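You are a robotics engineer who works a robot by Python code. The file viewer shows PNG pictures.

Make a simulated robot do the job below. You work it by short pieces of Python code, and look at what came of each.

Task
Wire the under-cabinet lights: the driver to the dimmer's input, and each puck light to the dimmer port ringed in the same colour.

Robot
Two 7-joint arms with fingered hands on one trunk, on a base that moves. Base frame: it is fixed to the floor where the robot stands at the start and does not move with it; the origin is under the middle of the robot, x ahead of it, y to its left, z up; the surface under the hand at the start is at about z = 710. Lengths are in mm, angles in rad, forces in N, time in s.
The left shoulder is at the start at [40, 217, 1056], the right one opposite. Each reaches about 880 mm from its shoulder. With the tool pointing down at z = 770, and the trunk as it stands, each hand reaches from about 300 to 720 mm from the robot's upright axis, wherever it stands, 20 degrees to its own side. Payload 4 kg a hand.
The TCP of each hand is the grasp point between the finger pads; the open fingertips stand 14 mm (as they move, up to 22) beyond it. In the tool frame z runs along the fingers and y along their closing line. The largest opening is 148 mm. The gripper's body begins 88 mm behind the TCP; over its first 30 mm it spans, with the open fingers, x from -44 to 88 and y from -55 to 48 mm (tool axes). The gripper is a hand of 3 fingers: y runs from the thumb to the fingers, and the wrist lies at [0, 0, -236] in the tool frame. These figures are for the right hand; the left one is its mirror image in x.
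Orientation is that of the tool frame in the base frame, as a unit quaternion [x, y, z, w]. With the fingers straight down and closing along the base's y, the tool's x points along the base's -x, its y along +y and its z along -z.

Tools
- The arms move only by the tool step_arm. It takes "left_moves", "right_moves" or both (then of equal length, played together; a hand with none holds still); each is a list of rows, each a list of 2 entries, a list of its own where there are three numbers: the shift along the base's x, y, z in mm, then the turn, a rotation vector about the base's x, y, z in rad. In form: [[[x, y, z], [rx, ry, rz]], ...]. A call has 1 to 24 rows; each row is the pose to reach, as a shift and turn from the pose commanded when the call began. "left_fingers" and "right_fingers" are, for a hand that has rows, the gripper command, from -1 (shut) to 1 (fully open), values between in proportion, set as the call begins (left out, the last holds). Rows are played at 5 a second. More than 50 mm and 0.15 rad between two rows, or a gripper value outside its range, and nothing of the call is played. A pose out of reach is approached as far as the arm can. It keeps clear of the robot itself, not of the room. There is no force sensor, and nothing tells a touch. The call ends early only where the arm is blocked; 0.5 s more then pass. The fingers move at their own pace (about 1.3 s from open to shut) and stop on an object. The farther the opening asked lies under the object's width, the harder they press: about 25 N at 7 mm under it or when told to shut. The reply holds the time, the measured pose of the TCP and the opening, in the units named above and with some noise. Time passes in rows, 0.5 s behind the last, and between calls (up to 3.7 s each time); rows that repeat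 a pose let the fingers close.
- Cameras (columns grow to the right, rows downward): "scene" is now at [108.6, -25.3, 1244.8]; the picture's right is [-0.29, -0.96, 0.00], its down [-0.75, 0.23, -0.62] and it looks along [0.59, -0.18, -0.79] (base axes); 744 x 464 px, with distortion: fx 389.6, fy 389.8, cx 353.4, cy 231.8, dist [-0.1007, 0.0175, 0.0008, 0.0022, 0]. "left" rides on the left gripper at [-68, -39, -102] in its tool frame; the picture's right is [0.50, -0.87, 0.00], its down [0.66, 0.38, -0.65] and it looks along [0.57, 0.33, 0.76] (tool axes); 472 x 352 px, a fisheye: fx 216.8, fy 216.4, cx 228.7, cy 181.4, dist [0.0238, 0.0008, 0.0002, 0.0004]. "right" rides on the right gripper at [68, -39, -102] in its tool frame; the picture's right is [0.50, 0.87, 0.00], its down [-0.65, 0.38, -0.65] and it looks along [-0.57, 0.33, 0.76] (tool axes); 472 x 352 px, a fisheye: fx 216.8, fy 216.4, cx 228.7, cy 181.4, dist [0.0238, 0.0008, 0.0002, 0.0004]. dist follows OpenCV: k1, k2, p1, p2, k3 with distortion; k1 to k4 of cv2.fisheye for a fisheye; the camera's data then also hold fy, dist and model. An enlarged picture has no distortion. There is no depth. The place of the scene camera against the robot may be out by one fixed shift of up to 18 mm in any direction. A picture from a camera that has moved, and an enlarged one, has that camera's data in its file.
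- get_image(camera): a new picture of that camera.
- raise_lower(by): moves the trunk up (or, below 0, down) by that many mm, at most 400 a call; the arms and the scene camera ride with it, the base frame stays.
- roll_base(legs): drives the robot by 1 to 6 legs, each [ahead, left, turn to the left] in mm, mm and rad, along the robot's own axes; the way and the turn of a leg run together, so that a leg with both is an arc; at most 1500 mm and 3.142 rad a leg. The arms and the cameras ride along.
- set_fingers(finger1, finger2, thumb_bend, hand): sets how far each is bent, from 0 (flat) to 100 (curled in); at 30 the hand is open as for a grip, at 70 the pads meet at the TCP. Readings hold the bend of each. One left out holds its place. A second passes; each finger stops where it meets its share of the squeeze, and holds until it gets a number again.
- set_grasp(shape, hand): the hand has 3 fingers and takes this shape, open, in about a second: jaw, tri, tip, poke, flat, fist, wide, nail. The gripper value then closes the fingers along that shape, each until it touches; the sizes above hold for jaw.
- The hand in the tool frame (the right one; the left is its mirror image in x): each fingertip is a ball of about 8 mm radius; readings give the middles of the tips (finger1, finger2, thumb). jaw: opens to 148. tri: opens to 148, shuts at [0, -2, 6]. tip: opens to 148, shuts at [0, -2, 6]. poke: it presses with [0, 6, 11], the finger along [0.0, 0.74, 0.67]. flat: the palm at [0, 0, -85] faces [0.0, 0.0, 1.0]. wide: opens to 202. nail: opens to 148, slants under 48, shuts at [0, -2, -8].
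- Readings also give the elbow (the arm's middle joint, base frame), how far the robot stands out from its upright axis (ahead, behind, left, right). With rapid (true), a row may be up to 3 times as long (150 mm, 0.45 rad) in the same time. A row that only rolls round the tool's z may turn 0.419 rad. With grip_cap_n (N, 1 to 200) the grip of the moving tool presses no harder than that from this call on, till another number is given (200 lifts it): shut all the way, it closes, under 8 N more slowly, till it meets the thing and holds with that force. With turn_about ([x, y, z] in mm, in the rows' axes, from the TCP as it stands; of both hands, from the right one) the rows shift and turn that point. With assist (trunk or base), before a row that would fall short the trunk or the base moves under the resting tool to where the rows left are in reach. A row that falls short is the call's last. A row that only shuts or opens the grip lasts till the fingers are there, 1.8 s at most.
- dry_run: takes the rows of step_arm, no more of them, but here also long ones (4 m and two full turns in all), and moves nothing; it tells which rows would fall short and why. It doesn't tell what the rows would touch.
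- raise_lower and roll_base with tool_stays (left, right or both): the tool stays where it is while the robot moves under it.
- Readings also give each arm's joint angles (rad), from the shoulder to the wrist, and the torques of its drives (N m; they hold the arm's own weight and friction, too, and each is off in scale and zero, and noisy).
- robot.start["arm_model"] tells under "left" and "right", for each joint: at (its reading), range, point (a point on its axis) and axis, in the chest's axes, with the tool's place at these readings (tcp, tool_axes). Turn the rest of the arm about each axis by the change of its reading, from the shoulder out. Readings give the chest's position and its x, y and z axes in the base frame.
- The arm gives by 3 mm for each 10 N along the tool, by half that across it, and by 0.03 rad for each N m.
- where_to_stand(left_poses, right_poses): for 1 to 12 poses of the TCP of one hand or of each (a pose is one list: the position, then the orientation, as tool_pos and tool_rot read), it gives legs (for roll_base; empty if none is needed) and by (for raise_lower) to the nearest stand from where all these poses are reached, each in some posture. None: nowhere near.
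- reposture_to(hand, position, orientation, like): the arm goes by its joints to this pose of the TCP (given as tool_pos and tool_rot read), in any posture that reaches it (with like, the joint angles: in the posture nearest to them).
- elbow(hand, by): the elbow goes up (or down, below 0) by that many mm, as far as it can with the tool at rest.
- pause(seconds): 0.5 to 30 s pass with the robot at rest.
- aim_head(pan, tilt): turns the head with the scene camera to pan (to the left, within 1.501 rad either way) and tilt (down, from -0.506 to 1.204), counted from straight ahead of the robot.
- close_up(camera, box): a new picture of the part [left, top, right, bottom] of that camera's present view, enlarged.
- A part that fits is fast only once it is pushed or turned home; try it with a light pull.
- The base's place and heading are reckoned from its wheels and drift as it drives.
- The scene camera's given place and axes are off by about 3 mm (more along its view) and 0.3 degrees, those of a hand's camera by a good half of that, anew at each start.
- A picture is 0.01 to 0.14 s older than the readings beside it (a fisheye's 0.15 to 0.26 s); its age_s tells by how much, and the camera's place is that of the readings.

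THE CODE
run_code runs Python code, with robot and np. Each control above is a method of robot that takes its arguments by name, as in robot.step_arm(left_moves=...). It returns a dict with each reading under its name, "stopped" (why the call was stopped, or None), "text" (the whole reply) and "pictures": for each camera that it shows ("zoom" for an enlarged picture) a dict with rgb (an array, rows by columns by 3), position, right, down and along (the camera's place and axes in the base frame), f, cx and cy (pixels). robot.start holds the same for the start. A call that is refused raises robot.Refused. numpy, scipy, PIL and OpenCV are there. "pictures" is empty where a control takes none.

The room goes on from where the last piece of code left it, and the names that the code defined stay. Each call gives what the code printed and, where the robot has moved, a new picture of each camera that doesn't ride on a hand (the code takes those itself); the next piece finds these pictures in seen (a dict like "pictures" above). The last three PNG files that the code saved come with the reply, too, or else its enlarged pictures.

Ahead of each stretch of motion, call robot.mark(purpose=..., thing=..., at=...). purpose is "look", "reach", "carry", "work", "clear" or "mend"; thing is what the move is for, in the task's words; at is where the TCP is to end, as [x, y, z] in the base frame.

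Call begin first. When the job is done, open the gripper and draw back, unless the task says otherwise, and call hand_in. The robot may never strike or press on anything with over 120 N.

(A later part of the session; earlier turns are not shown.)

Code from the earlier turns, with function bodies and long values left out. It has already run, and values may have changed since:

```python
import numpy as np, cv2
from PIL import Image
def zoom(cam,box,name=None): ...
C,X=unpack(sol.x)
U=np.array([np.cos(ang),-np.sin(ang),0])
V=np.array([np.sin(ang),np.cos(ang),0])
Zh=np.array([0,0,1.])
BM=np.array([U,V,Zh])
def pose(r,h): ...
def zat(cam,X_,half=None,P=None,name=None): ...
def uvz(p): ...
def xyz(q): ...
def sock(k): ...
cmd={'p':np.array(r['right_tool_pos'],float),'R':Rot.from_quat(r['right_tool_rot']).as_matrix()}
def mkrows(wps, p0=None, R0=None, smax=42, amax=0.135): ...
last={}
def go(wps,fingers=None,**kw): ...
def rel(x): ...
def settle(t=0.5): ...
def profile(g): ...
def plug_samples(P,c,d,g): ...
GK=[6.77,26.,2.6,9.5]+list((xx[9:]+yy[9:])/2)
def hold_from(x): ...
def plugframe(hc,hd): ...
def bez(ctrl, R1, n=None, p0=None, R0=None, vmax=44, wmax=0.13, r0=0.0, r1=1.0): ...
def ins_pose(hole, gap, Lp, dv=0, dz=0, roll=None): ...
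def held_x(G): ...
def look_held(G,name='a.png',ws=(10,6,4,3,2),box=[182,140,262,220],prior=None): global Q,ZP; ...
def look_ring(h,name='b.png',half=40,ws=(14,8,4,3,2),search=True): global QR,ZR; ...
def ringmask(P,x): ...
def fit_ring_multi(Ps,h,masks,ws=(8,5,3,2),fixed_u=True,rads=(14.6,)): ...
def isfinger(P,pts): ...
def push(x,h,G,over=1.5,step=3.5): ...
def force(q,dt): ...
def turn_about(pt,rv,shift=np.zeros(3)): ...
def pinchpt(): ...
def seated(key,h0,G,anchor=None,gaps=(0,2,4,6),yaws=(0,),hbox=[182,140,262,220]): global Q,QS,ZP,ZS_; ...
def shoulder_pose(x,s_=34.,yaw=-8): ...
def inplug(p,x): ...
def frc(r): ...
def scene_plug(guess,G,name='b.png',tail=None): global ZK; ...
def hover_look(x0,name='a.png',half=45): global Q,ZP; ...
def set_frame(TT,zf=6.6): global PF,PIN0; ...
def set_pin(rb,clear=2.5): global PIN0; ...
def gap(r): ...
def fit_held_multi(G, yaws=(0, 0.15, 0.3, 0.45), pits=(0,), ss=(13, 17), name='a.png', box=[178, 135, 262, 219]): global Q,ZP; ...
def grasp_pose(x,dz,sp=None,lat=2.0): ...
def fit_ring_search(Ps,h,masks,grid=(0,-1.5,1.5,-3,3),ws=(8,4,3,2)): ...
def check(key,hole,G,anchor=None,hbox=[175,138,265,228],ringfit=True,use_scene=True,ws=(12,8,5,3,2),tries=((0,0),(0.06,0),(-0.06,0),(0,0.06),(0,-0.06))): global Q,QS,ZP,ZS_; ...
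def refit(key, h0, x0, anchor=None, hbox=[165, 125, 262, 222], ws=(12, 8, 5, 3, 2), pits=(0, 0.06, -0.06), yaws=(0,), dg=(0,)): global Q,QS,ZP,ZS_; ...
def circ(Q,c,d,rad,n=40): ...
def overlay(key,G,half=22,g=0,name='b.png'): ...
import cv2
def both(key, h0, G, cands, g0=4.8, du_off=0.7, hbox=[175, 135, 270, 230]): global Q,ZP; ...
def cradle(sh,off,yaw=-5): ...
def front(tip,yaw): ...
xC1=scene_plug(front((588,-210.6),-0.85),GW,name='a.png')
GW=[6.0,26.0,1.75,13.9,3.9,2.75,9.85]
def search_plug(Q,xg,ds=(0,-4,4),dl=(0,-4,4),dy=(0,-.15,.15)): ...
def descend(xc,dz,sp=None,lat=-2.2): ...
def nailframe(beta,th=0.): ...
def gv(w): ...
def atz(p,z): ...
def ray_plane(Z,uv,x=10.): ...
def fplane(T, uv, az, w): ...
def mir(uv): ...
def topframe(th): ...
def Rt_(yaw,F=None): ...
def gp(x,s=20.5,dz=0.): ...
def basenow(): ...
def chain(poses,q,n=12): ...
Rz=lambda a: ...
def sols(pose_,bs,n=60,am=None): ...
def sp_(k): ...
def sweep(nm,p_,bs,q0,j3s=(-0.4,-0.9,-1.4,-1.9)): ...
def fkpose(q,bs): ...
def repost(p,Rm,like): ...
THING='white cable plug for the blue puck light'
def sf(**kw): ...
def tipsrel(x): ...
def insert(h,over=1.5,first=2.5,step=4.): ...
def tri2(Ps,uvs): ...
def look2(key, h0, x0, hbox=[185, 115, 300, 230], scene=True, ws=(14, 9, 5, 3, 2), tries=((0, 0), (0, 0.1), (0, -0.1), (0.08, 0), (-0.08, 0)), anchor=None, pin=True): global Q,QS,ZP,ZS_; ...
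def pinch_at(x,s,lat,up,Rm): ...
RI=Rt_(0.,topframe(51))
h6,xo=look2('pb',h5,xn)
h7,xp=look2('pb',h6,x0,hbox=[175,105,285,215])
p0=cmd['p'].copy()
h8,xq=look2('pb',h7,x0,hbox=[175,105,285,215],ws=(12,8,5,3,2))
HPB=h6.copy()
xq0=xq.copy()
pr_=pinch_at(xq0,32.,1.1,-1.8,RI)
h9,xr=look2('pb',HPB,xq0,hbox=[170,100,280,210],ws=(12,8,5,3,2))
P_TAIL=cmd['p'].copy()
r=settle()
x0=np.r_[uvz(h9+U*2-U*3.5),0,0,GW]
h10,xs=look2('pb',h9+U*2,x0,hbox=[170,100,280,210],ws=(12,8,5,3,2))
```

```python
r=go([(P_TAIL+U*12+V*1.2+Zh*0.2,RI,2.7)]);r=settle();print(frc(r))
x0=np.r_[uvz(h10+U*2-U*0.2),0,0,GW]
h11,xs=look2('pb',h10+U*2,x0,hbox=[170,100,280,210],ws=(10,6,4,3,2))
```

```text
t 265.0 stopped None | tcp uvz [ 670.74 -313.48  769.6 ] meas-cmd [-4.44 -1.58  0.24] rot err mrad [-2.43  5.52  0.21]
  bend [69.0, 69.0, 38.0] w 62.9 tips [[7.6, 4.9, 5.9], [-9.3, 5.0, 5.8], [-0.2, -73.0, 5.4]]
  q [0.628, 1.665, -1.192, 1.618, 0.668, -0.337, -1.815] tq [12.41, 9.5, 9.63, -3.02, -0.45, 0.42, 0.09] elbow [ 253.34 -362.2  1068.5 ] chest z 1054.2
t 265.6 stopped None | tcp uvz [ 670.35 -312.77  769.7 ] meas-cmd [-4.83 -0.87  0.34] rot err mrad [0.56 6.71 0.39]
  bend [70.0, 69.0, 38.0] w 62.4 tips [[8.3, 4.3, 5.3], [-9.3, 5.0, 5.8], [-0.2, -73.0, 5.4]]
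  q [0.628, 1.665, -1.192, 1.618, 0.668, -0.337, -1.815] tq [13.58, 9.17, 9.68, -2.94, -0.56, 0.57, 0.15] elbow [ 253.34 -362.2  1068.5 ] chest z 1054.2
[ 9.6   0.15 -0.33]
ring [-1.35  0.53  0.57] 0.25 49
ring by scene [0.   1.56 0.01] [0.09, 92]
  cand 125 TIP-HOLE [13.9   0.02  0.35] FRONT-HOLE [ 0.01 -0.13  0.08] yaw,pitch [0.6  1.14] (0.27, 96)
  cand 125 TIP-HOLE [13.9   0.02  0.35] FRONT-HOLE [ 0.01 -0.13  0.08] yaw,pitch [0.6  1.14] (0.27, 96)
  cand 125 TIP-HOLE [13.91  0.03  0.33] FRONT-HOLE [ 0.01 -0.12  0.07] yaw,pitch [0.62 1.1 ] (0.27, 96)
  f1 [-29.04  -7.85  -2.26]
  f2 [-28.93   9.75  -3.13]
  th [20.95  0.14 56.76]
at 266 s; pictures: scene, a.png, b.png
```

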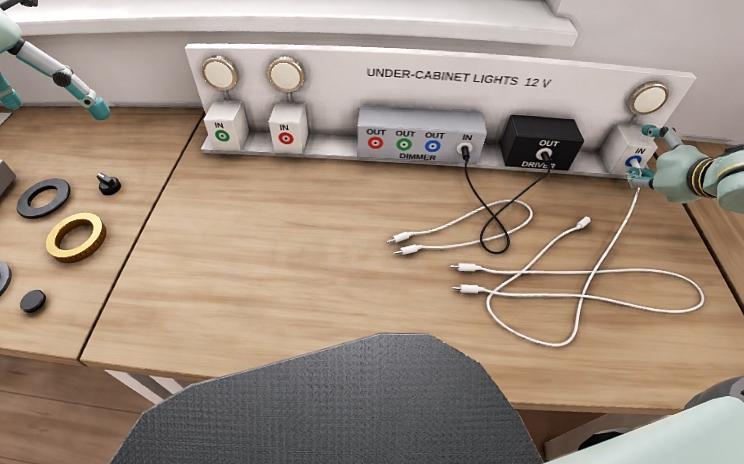

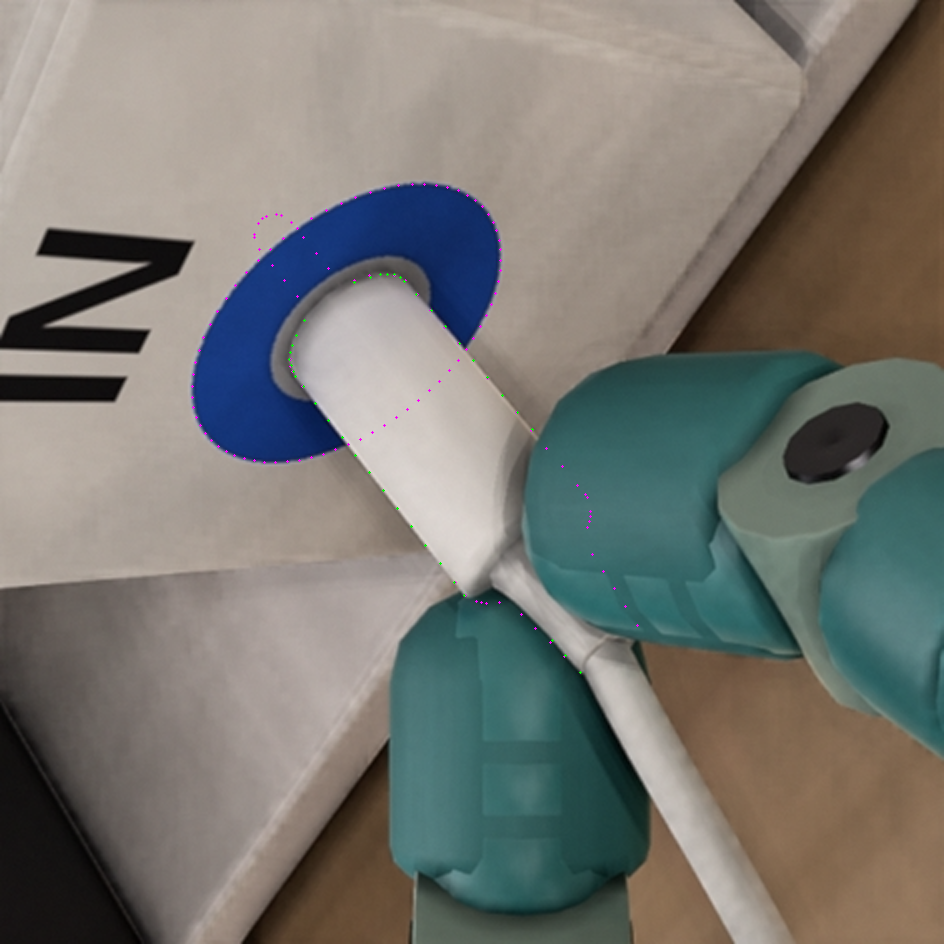

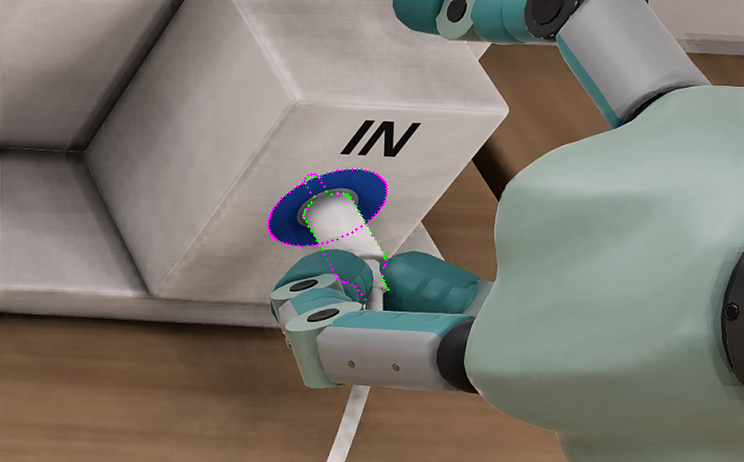

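```python
print('seated: cmd - hole',(cmd['p']-HPB)@BM.T,' tail grip cmd - hole',(P_TAIL-HPB)@BM.T)
robot.mark(purpose='clear',thing=THING,at=[float(v) for v in cmd['p']-U*40+Zh*30])
r=sf(finger1=61,finger2=61)
h12,xs=look2('pb',HPB,np.r_[uvz(HPB),0,0,GW],hbox=[180,110,290,220],ws=(10,6,4,3,2))
Zd=zat('scene',sock('drv')-U*18-C['s'][0],half=30,name='c.png')
```

```text
seated: cmd - hole [-27.37   1.8    4.45]  tail grip cmd - hole [-39.37   0.6    4.25]
t 266.6 stopped None | tcp uvz [ 675.36 -312.38  769.4 ] meas-cmd [ 0.18 -0.48  0.04] rot err mrad [-1.23 -0.69  0.19]
  bend [61.0, 61.0, 38.0] w 73.2 tips [[20.5, 11.9, 6.8], [-22.0, 11.7, 6.2], [-0.2, -73.0, 5.4]]
  q [0.632, 1.66, -1.187, 1.611, 0.667, -0.337, -1.817] tq [8.5, 9.96, 6.18, -1.23, -0.18, 0.24, 0.22] elbow [ 255.48 -360.27 1065.9 ] chest z 1054.5
ring [-2.41  0.85 -0.69] 0.09 56
ring by scene [-0.    1.46 -0.13] [0.09, 92]
  cand 190 TIP-HOLE [13.84  0.04  0.14] FRONT-HOLE [-0.06 -0.05  0.05] yaw,pitch [0.4 0.4] (0.23, 139)
  cand 190 TIP-HOLE [13.84  0.04  0.14] FRONT-HOLE [-0.06 -0.05  0.05] yaw,pitch [0.4 0.4] (0.23, 139)
  cand 190 TIP-HOLE [13.84  0.04  0.14] FRONT-HOLE [-0.06 -0.05  0.05] yaw,pitch [0.4 0.4] (0.23, 139)
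  f1 [-27.3  -19.32  -8.23]
  f2 [-27.34  23.19  -7.7 ]
  th [25.66  1.02 58.26]
at 267 s; pictures: scene, a.png, b.png, c.png
```

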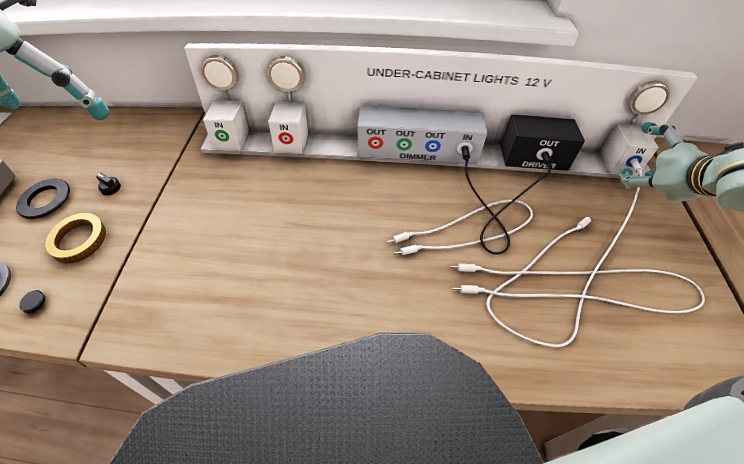

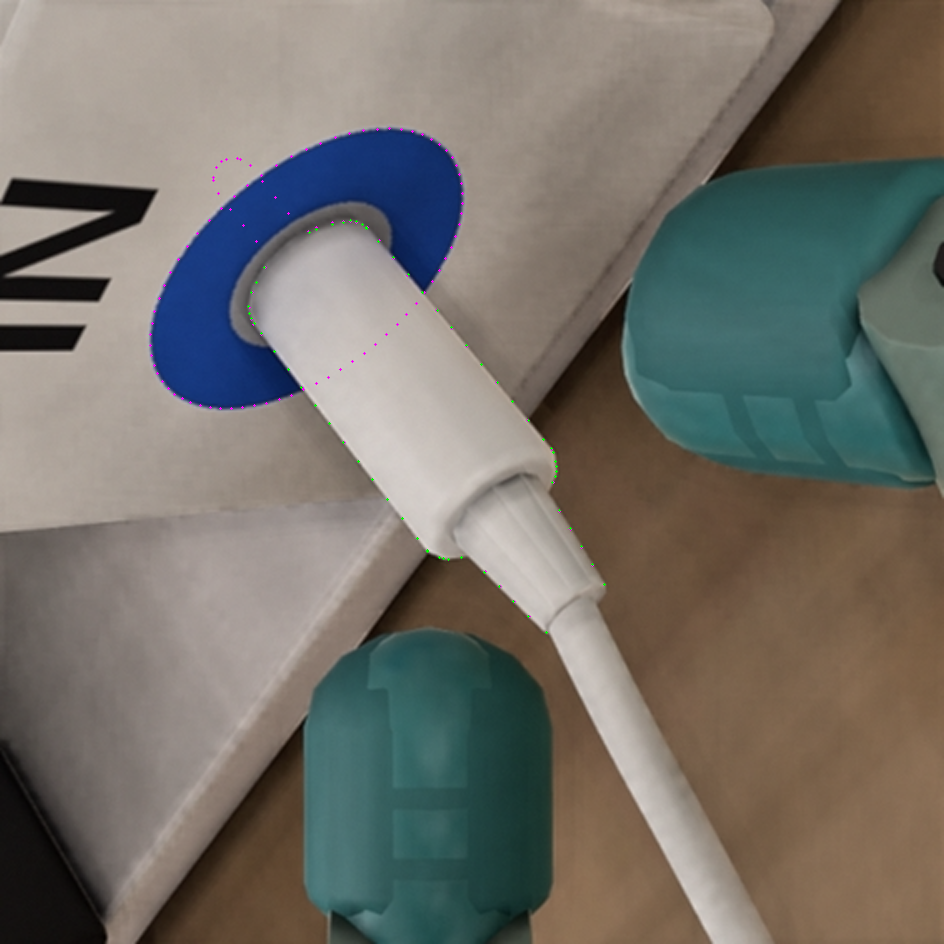

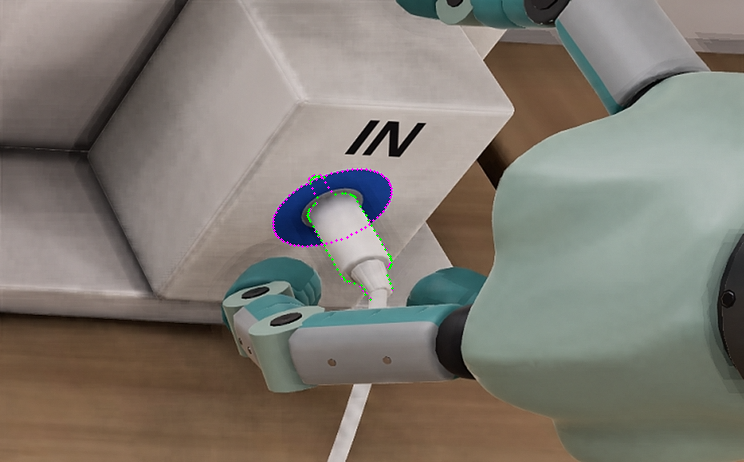

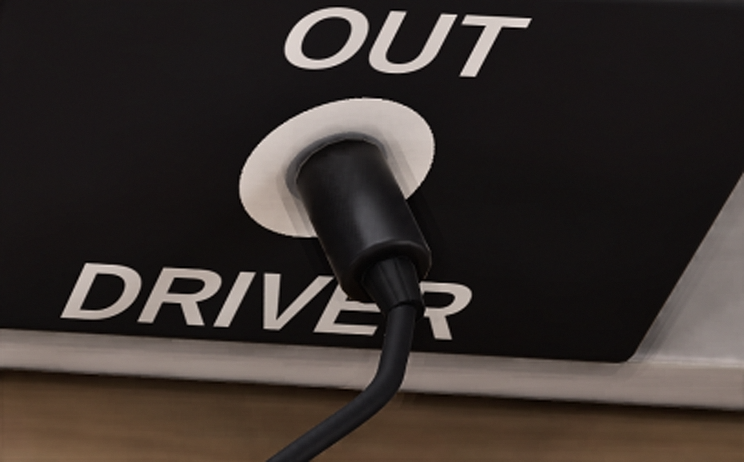

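```python
HOFF2=(h12-sock('pb'))@BM.T;print(HOFF2)
THING='black cable plug in the driver'
hD=sock('drv')+HOFF2@BM
xD=np.r_[uvz(hD-U*0.8),0,0,GK]
pD=pinch_at(xD,32.5,1.1,-1.8,RI)
robot.mark(purpose='mend',thing=THING,at=[float(v) for v in pD])
p0=cmd['p'].copy()
wps=bez([p0+Zh*60-U*30,pD+Zh*65-U*25-V*5,pD+Zh*40-U*5,pD+Zh*3],RI)
for w in wps: print(uvz(w[0]).round())
t=robot.dry_run(right_moves=mkrows(wps+[(pD+U*14,RI)]))['text'];print(len(wps),t);assert 'every row' in t
```

```text
[-3.36  0.06 -1.39]
[ 670. -310.  780.]
[ 660. -290.  800.]
[ 652. -255.  813.]
[ 649. -218.  819.]
[ 650. -179.  818.]
[ 655. -143.  806.]
[ 662. -131.  783.]
[ 664. -131.  773.]
8 every row is in reach
right fingertips at the last pose, as now bent (base frame): [[569.0, -390.0, 757.0], [585.0, -350.0, 757.0], [626.0, -391.0, 823.0]]
at 267 s; pictures: scene
```

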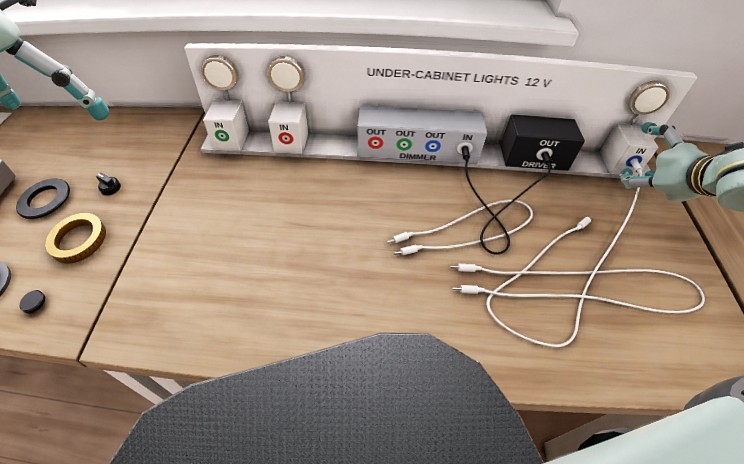

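```python
wps=bez([p0+Zh*40-U*15,p0+Zh*62-U*25,pD+Zh*65-U*25-V*5,pD+Zh*40-U*5,pD+Zh*2],RI)
r=go(wps);r=settle()
hD1,xD1=look2('drv',hD,xD,hbox=[170,100,280,210],ws=(14,9,5,3,2))
```

```text
t 268.8 stopped None | tcp uvz [ 661.6  -131.11  771.3 ] meas-cmd [-2.03 -0.37 -0.59] rot err mrad [-1.23 -0.69  0.19]
  bend [61.0, 61.0, 38.0] w 73.2 tips [[20.5, 11.9, 6.8], [-22.0, 11.7, 6.2], [-0.2, -73.0, 5.4]]
  q [0.761, 1.436, -1.152, 2.018, 0.653, -1.079, -1.41] tq [12.11, 7.05, 6.69, 0.66, -0.38, 0.02, 0.19] elbow [ 306.63 -333.87 1012.8 ] chest z 1059.0
t 269.3 stopped None | tcp uvz [ 661.45 -130.74  769.7 ] meas-cmd [-2.18  0.   -2.19] rot err mrad [-1.23 -0.69  0.19]
  bend [61.0, 61.0, 38.0] w 73.2 tips [[20.5, 11.9, 6.8], [-22.0, 11.7, 6.2], [-0.2, -73.0, 5.4]]
  q [0.759, 1.436, -1.152, 2.014, 0.651, -1.075, -1.41] tq [11.89, 7.34, 6.22, 0.85, -0.41, 0.03, 0.18] elbow [ 306.63 -333.87 1012.8 ] chest z 1059.0
ring [ 2.51 -1.48  1.1 ] 0.1 58
ring by scene [-0.    0.54  0.08] [0.07, 85]
  cand 127 TIP-HOLE [ 8.56  0.35 -0.31] FRONT-HOLE [-0.92 -0.2   0.09] yaw,pitch [ 3.33 -2.38] (0.47, 123)
  cand 127 TIP-HOLE [ 8.56  0.35 -0.31] FRONT-HOLE [-0.92 -0.2   0.09] yaw,pitch [ 3.33 -2.39] (0.47, 123)
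  cand 126 TIP-HOLE [ 8.56  0.36 -0.3 ] FRONT-HOLE [-0.92 -0.2   0.09] yaw,pitch [ 3.34 -2.38] (0.48, 123)
  f1 [-40.94 -15.35  -8.74]
  f2 [-38.83  27.09  -8.12]
  th [ 9.69  2.27 60.29]
at 269 s; pictures: scene, a.png, b.png
```

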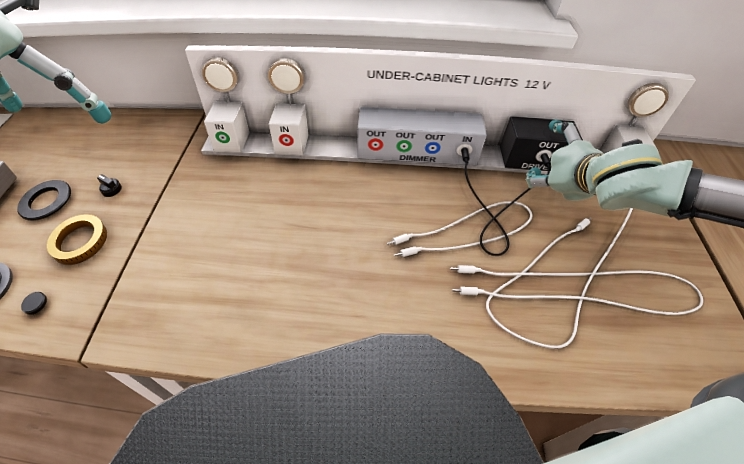

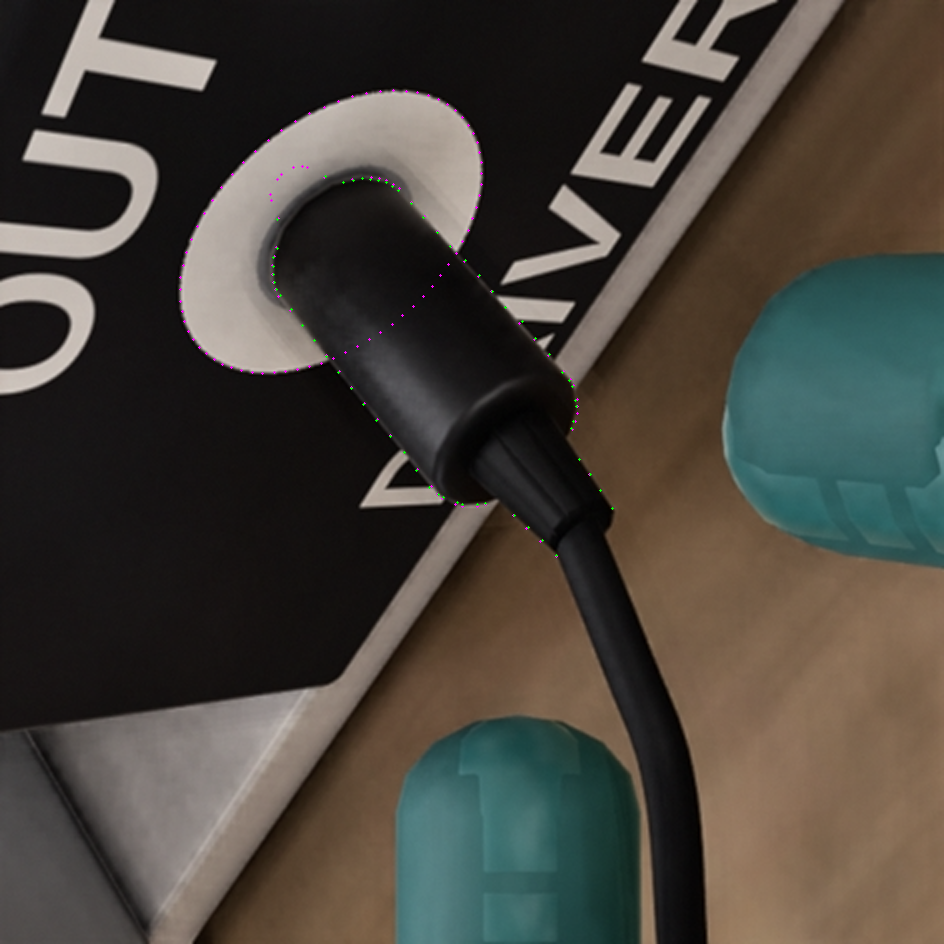

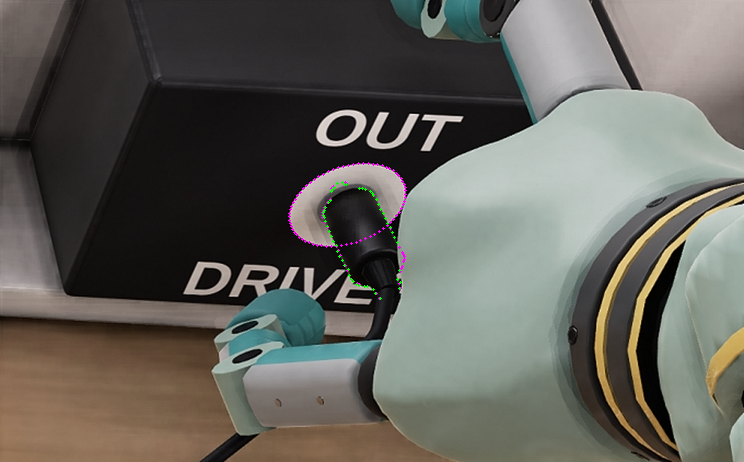

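```python
def merr(): return pose(last,'right')[0]-cmd['p']
xx=xD1.copy();xx[3]*=0.6;xx[4]*=0.6
pD=pinch_at(xx,33.,1.1,-2.0,RI)+merr()*0.5;print((pD-cmd['p'])@BM.T)
r=go([(pD,RI,4)])
r=sf(finger1=72,finger2=72)
hD2,xD2=look2('drv',hD1+merr()*0,xD1,hbox=[170,100,280,210],ws=(14,9,5,3,2))
```

```text
[ 0.75 -2.83 -1.29]
t 270.0 stopped None | tcp uvz [ 662.44 -134.01  769.7 ] meas-cmd [-1.94 -0.44 -0.91] rot err mrad [-1.23 -0.69  0.19]
  bend [61.0, 61.0, 38.0] w 73.2 tips [[20.5, 11.9, 6.8], [-22.0, 11.7, 6.2], [-0.2, -73.0, 5.4]]
  q [0.757, 1.438, -1.154, 2.005, 0.648, -1.061, -1.417] tq [12.05, 7.59, 6.64, 1.04, -0.38, 0.05, 0.14] elbow [ 301.8  -329.88 1014.3 ] chest z 1059.0
t 271.5 stopped None | tcp uvz [ 662.46 -134.32  770.7 ] meas-cmd [-1.93 -0.75  0.09] rot err mrad [-1.23  2.53 -1.05]
  bend [70.0, 70.0, 38.0] w 60.8 tips [[7.8, 1.1, 5.7], [-7.0, 2.6, 4.4], [-0.2, -73.0, 5.4]]
  q [0.756, 1.44, -1.154, 2.009, 0.649, -1.063, -1.415] tq [14.83, 7.56, 7.43, -0.33, -0.75, -0.38, 0.12] elbow [ 301.8  -329.88 1014.3 ] chest z 1059.0
ring [0.89 0.2  0.29] 0.07 58
ring by scene [-0.    0.61  0.05] [0.08, 98]
  cand 112 TIP-HOLE [ 8.36  0.39 -0.3 ] FRONT-HOLE [-1.08 -0.22  0.59] yaw,pitch [ 3.72 -5.36] (0.44, 105)
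  cand 111 TIP-HOLE [ 8.35  0.38 -0.34] FRONT-HOLE [-1.08 -0.23  0.56] yaw,pitch [ 3.71 -5.44] (0.44, 104)
  cand 111 TIP-HOLE [ 8.37  0.39 -0.31] FRONT-HOLE [-1.07 -0.22  0.58] yaw,pitch [ 3.72 -5.38] (0.45, 105)
  f1 [-34.63  -5.79  -3.26]
  f2 [-35.58   9.11  -3.7 ]
  th [ 6.59 -0.81 58.63]
at 271 s; pictures: scene, a.png, b.png
```

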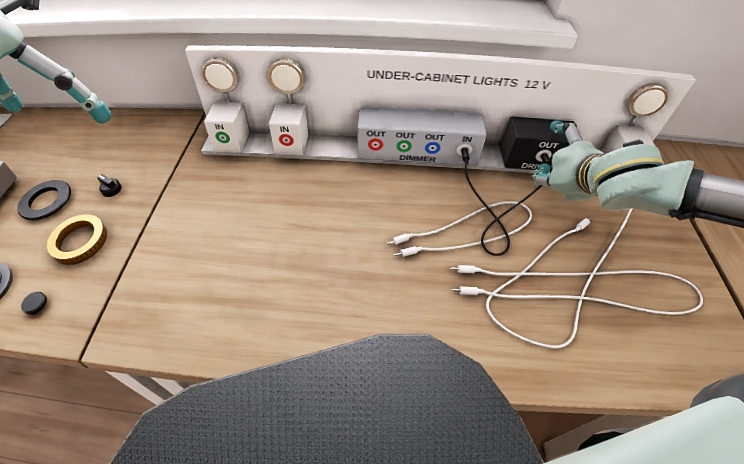

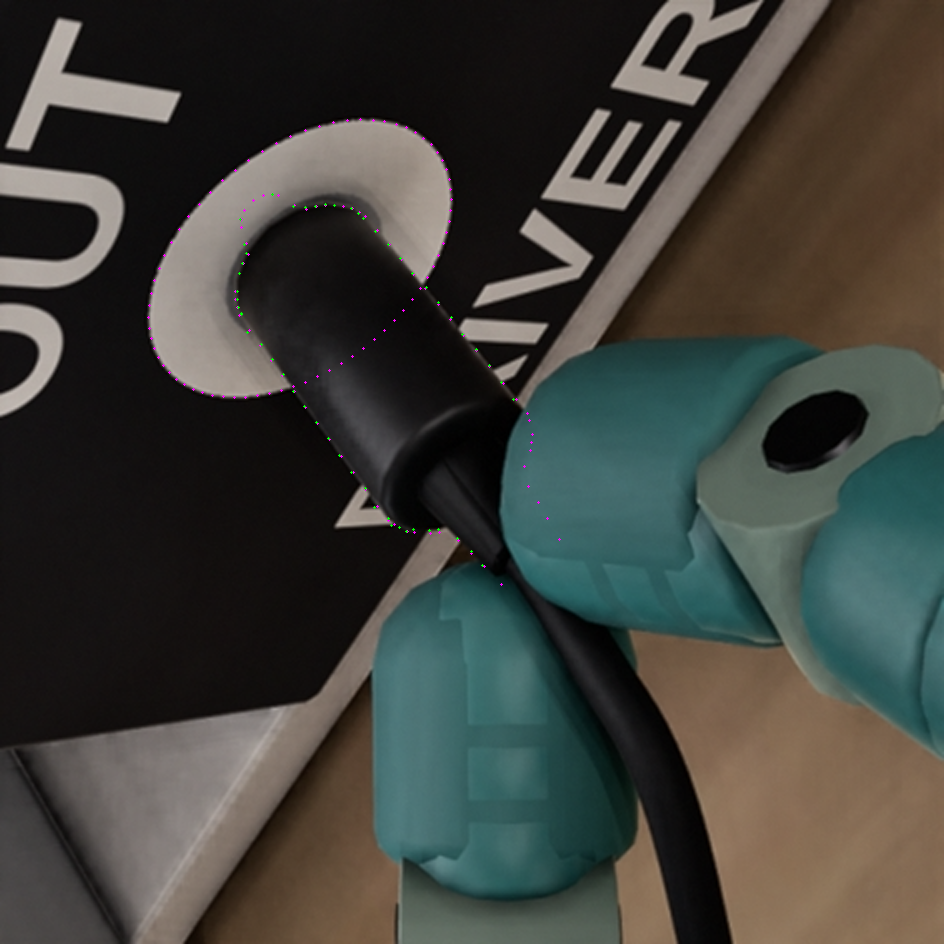

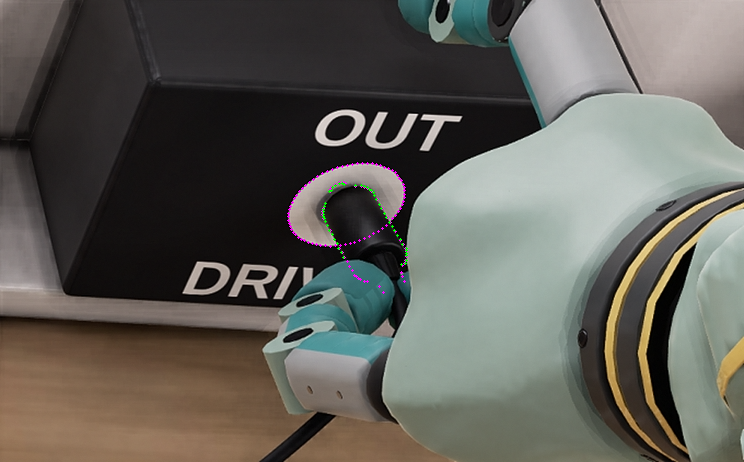

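```python
robot.mark(purpose='work',thing=THING,at=[float(v) for v in cmd['p']+U*12])
p0=cmd['p'].copy()
r=go([(p0+U*3+V*2.6-Zh*2.6,RI,3),(p0+U*11+V*2.8-Zh*2.2,RI,2.7)]);r=settle();print(frc(r))
hD3,xD3=look2('drv',hD2+U*2,np.r_[uvz(hD2+U*1.5),0,0,GK],hbox=[170,100,280,210],ws=(12,8,5,3,2))
```

```text
t 272.8 stopped None | tcp uvz [ 667.1  -130.31  767.8 ] meas-cmd [-8.28  0.46 -0.61] rot err mrad [ 0.38 11.2   2.14]
  bend [70.0, 70.0, 38.0] w 62.8 tips [[8.7, 4.6, 4.4], [-6.4, 5.6, 5.4], [-0.2, -73.0, 5.4]]
  q [0.766, 1.415, -1.152, 1.979, 0.672, -1.063, -1.443] tq [21.31, 7.29, 10.48, -2.58, -1.96, -0.35, 0.08] elbow [ 305.42 -326.27 1007.5 ] chest z 1058.3
t 273.3 stopped None | tcp uvz [ 667.43 -130.07  767.9 ] meas-cmd [-7.95  0.7  -0.51] rot err mrad [ 0.38 11.2   2.14]
  bend [70.0, 70.0, 38.0] w 63.3 tips [[8.6, 5.5, 5.9], [-6.4, 5.6, 5.4], [-0.2, -73.0, 5.4]]
  q [0.766, 1.415, -1.15, 1.979, 0.674, -1.063, -1.445] tq [21.31, 7.16, 10.75, -2.46, -1.99, -0.41, 0.17] elbow [ 305.42 -326.27 1007.5 ] chest z 1058.3
[10.54 -0.1   4.05]
ring [ 4.28 -0.03  0.46] 0.19 55
ring by scene [-0.    0.51  0.16] [0.06, 74]
  cand 91 TIP-HOLE [9.47 0.16 0.19] FRONT-HOLE [-0.03  0.14  0.13] yaw,pitch [0.12 0.36] (0.44, 86)
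  cand 90 TIP-HOLE [9.47 0.18 0.21] FRONT-HOLE [-0.03  0.16  0.15] yaw,pitch [0.14 0.4 ] (0.46, 86)
  cand 89 TIP-HOLE [9.46 0.18 0.14] FRONT-HOLE [-0.04  0.15  0.1 ] yaw,pitch [0.2  0.19] (0.48, 87)
  f1 [-33.32  -6.29  -5.56]
  f2 [-33.74   8.71  -5.32]
  th [16.09  2.41 55.45]
at 273 s; pictures: scene, a.png, b.png
```

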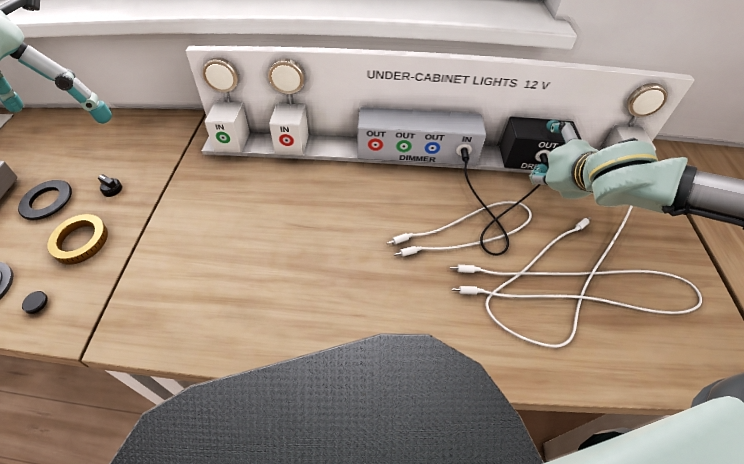

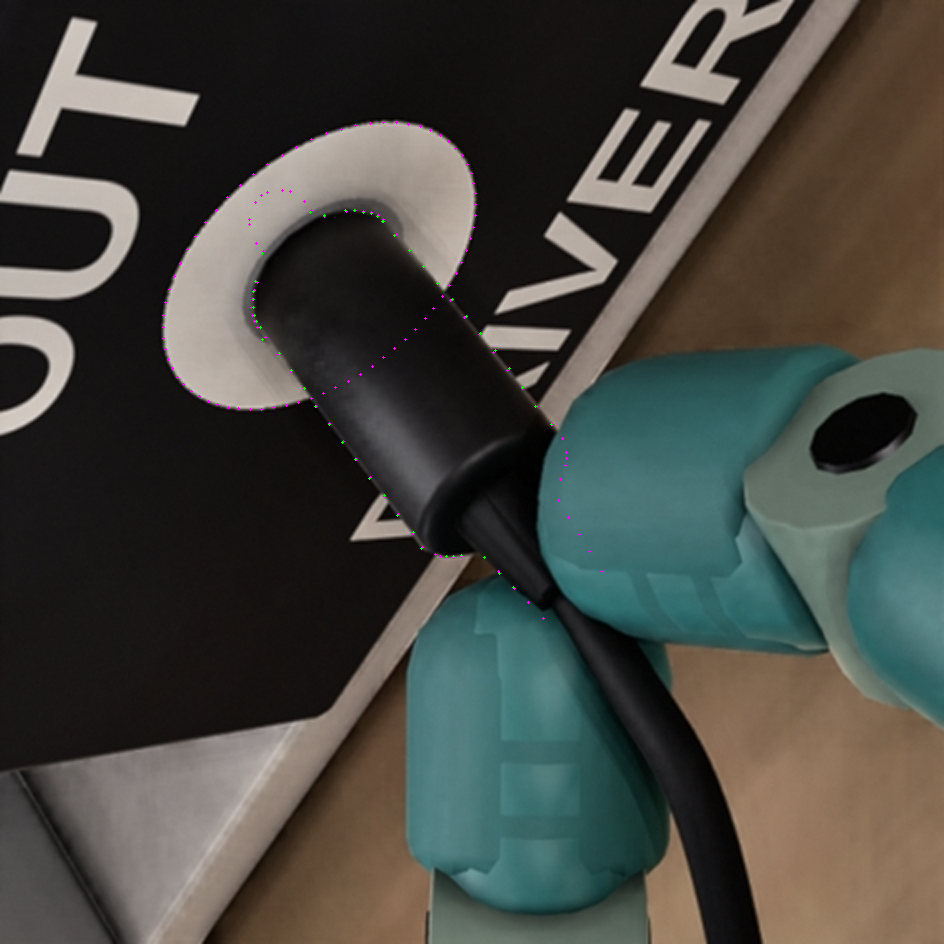

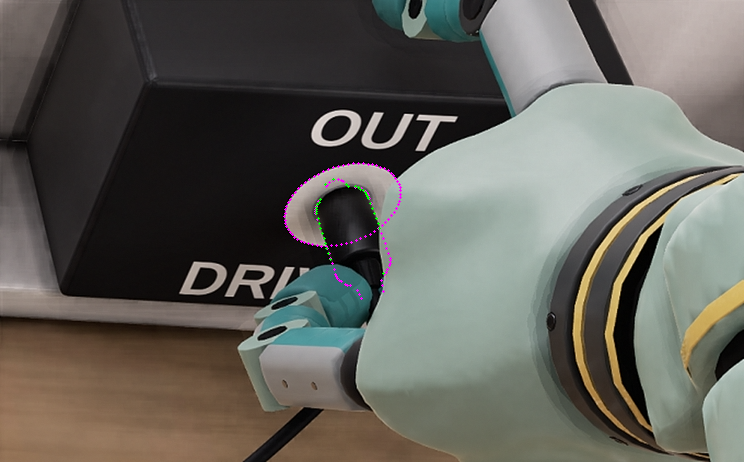

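```python
robot.mark(purpose='clear',thing=THING,at=[float(v) for v in cmd['p']-U*20+Zh*40])
r=sf(finger1=63.7,finger2=63.7)
hD4,xD4=look2('drv',hD1-U*1,np.r_[uvz(hD1-U*1),0,0,GK],hbox=[180,110,290,220],ws=(12,8,5,3,2))
xC1=scene_plug(xC1[:4],GW,name='c.png')
```

```text
t 274.6 stopped None | tcp uvz [ 675.94 -130.33  767.1 ] meas-cmd [ 0.56  0.44 -1.31] rot err mrad [-0.22  0.8   0.67]
  bend [63.0, 63.0, 38.0] w 70.3 tips [[17.3, 9.2, 6.1], [-17.8, 10.9, 5.7], [-0.2, -73.0, 5.4]]
  q [0.771, 1.408, -1.147, 1.962, 0.665, -1.056, -1.452] tq [12.98, 7.26, 6.48, 1.13, -0.36, -0.12, 0.24] elbow [ 306.03 -327.   1005.9 ] chest z 1058.7
ring [-0.7  -0.13 -0.61] 0.12 58
ring by scene [-0.    0.46  0.05] [0.04, 65]
  cand 115 TIP-HOLE [ 9.65  0.27 -0.2 ] FRONT-HOLE [ 0.15  0.23 -0.09] yaw,pitch [ 0.25 -0.64] (0.45, 109)
  cand 113 TIP-HOLE [ 9.65  0.28 -0.18] FRONT-HOLE [ 0.15  0.23 -0.08] yaw,pitch [ 0.25 -0.62] (0.45, 107)
  cand 113 TIP-HOLE [ 9.65  0.28 -0.18] FRONT-HOLE [ 0.15  0.24 -0.08] yaw,pitch [ 0.26 -0.62] (0.45, 107)
  f1 [-26.75 -14.74  -7.49]
  f2 [-27.97  20.37  -8.57]
  th [23.79  2.54 57.4 ]
scene plug [ 582.26 -202.24  720.2    -0.85] (0.2, 70)
at 275 s; pictures: scene, a.png, b.png, c.png
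```

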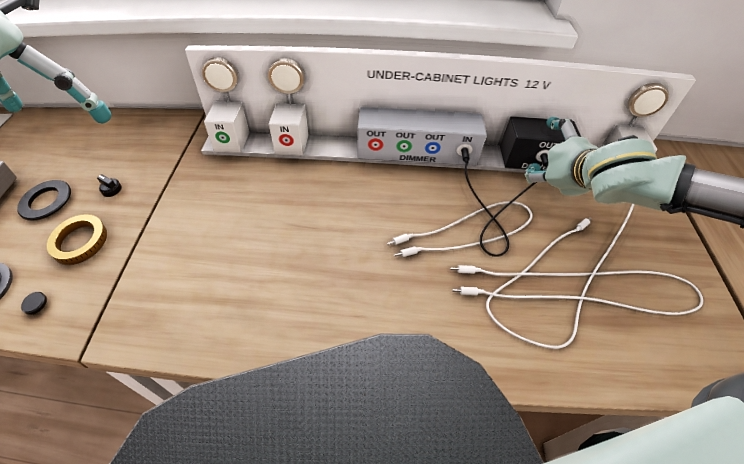

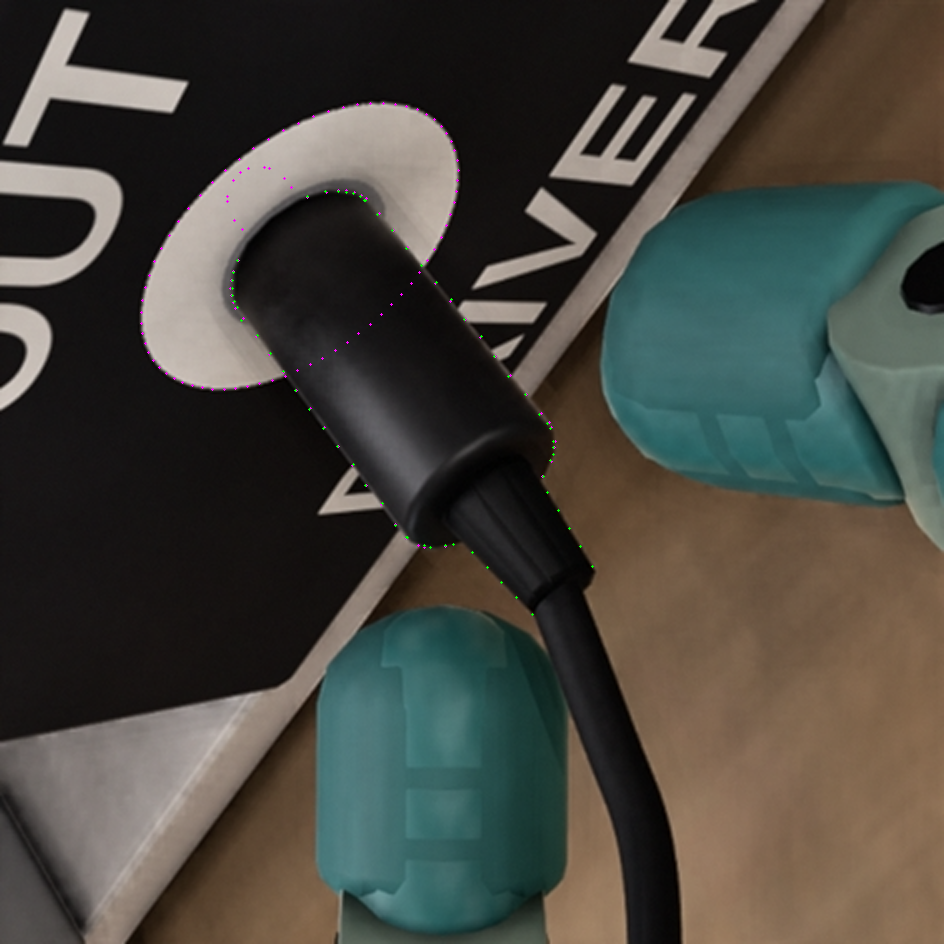

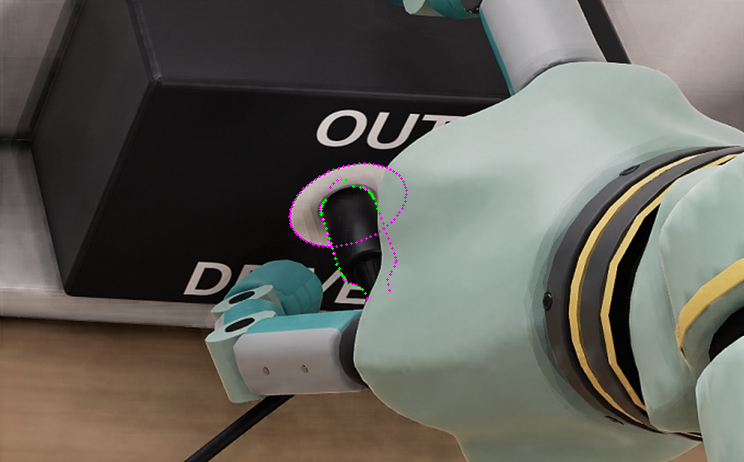

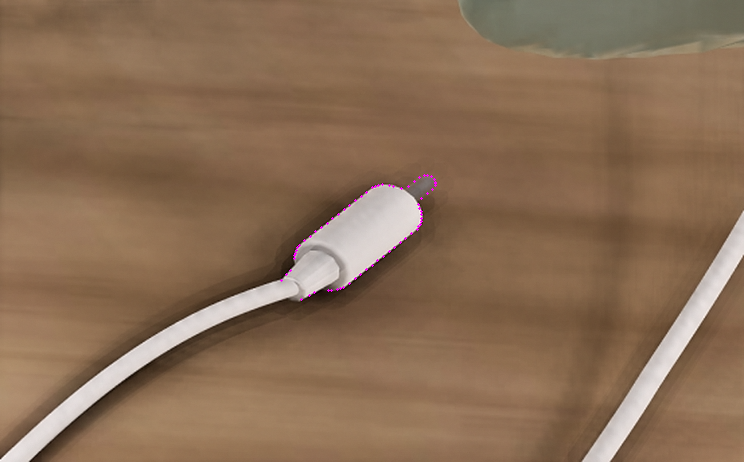

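```python
Z=zoom('scene',[430,200,720,380]);Image.fromarray(cv2.resize(Z['rgb'],None,fx=2,fy=2,interpolation=cv2.INTER_CUBIC)).save('a.png')
Z2=zoom('scene',[470,245,630,320]);Image.fromarray(cv2.resize(Z2['rgb'],None,fx=2,fy=2,interpolation=cv2.INTER_CUBIC)).save('b.png')
```

```text
at 275 s; pictures: a.png, b.png
```

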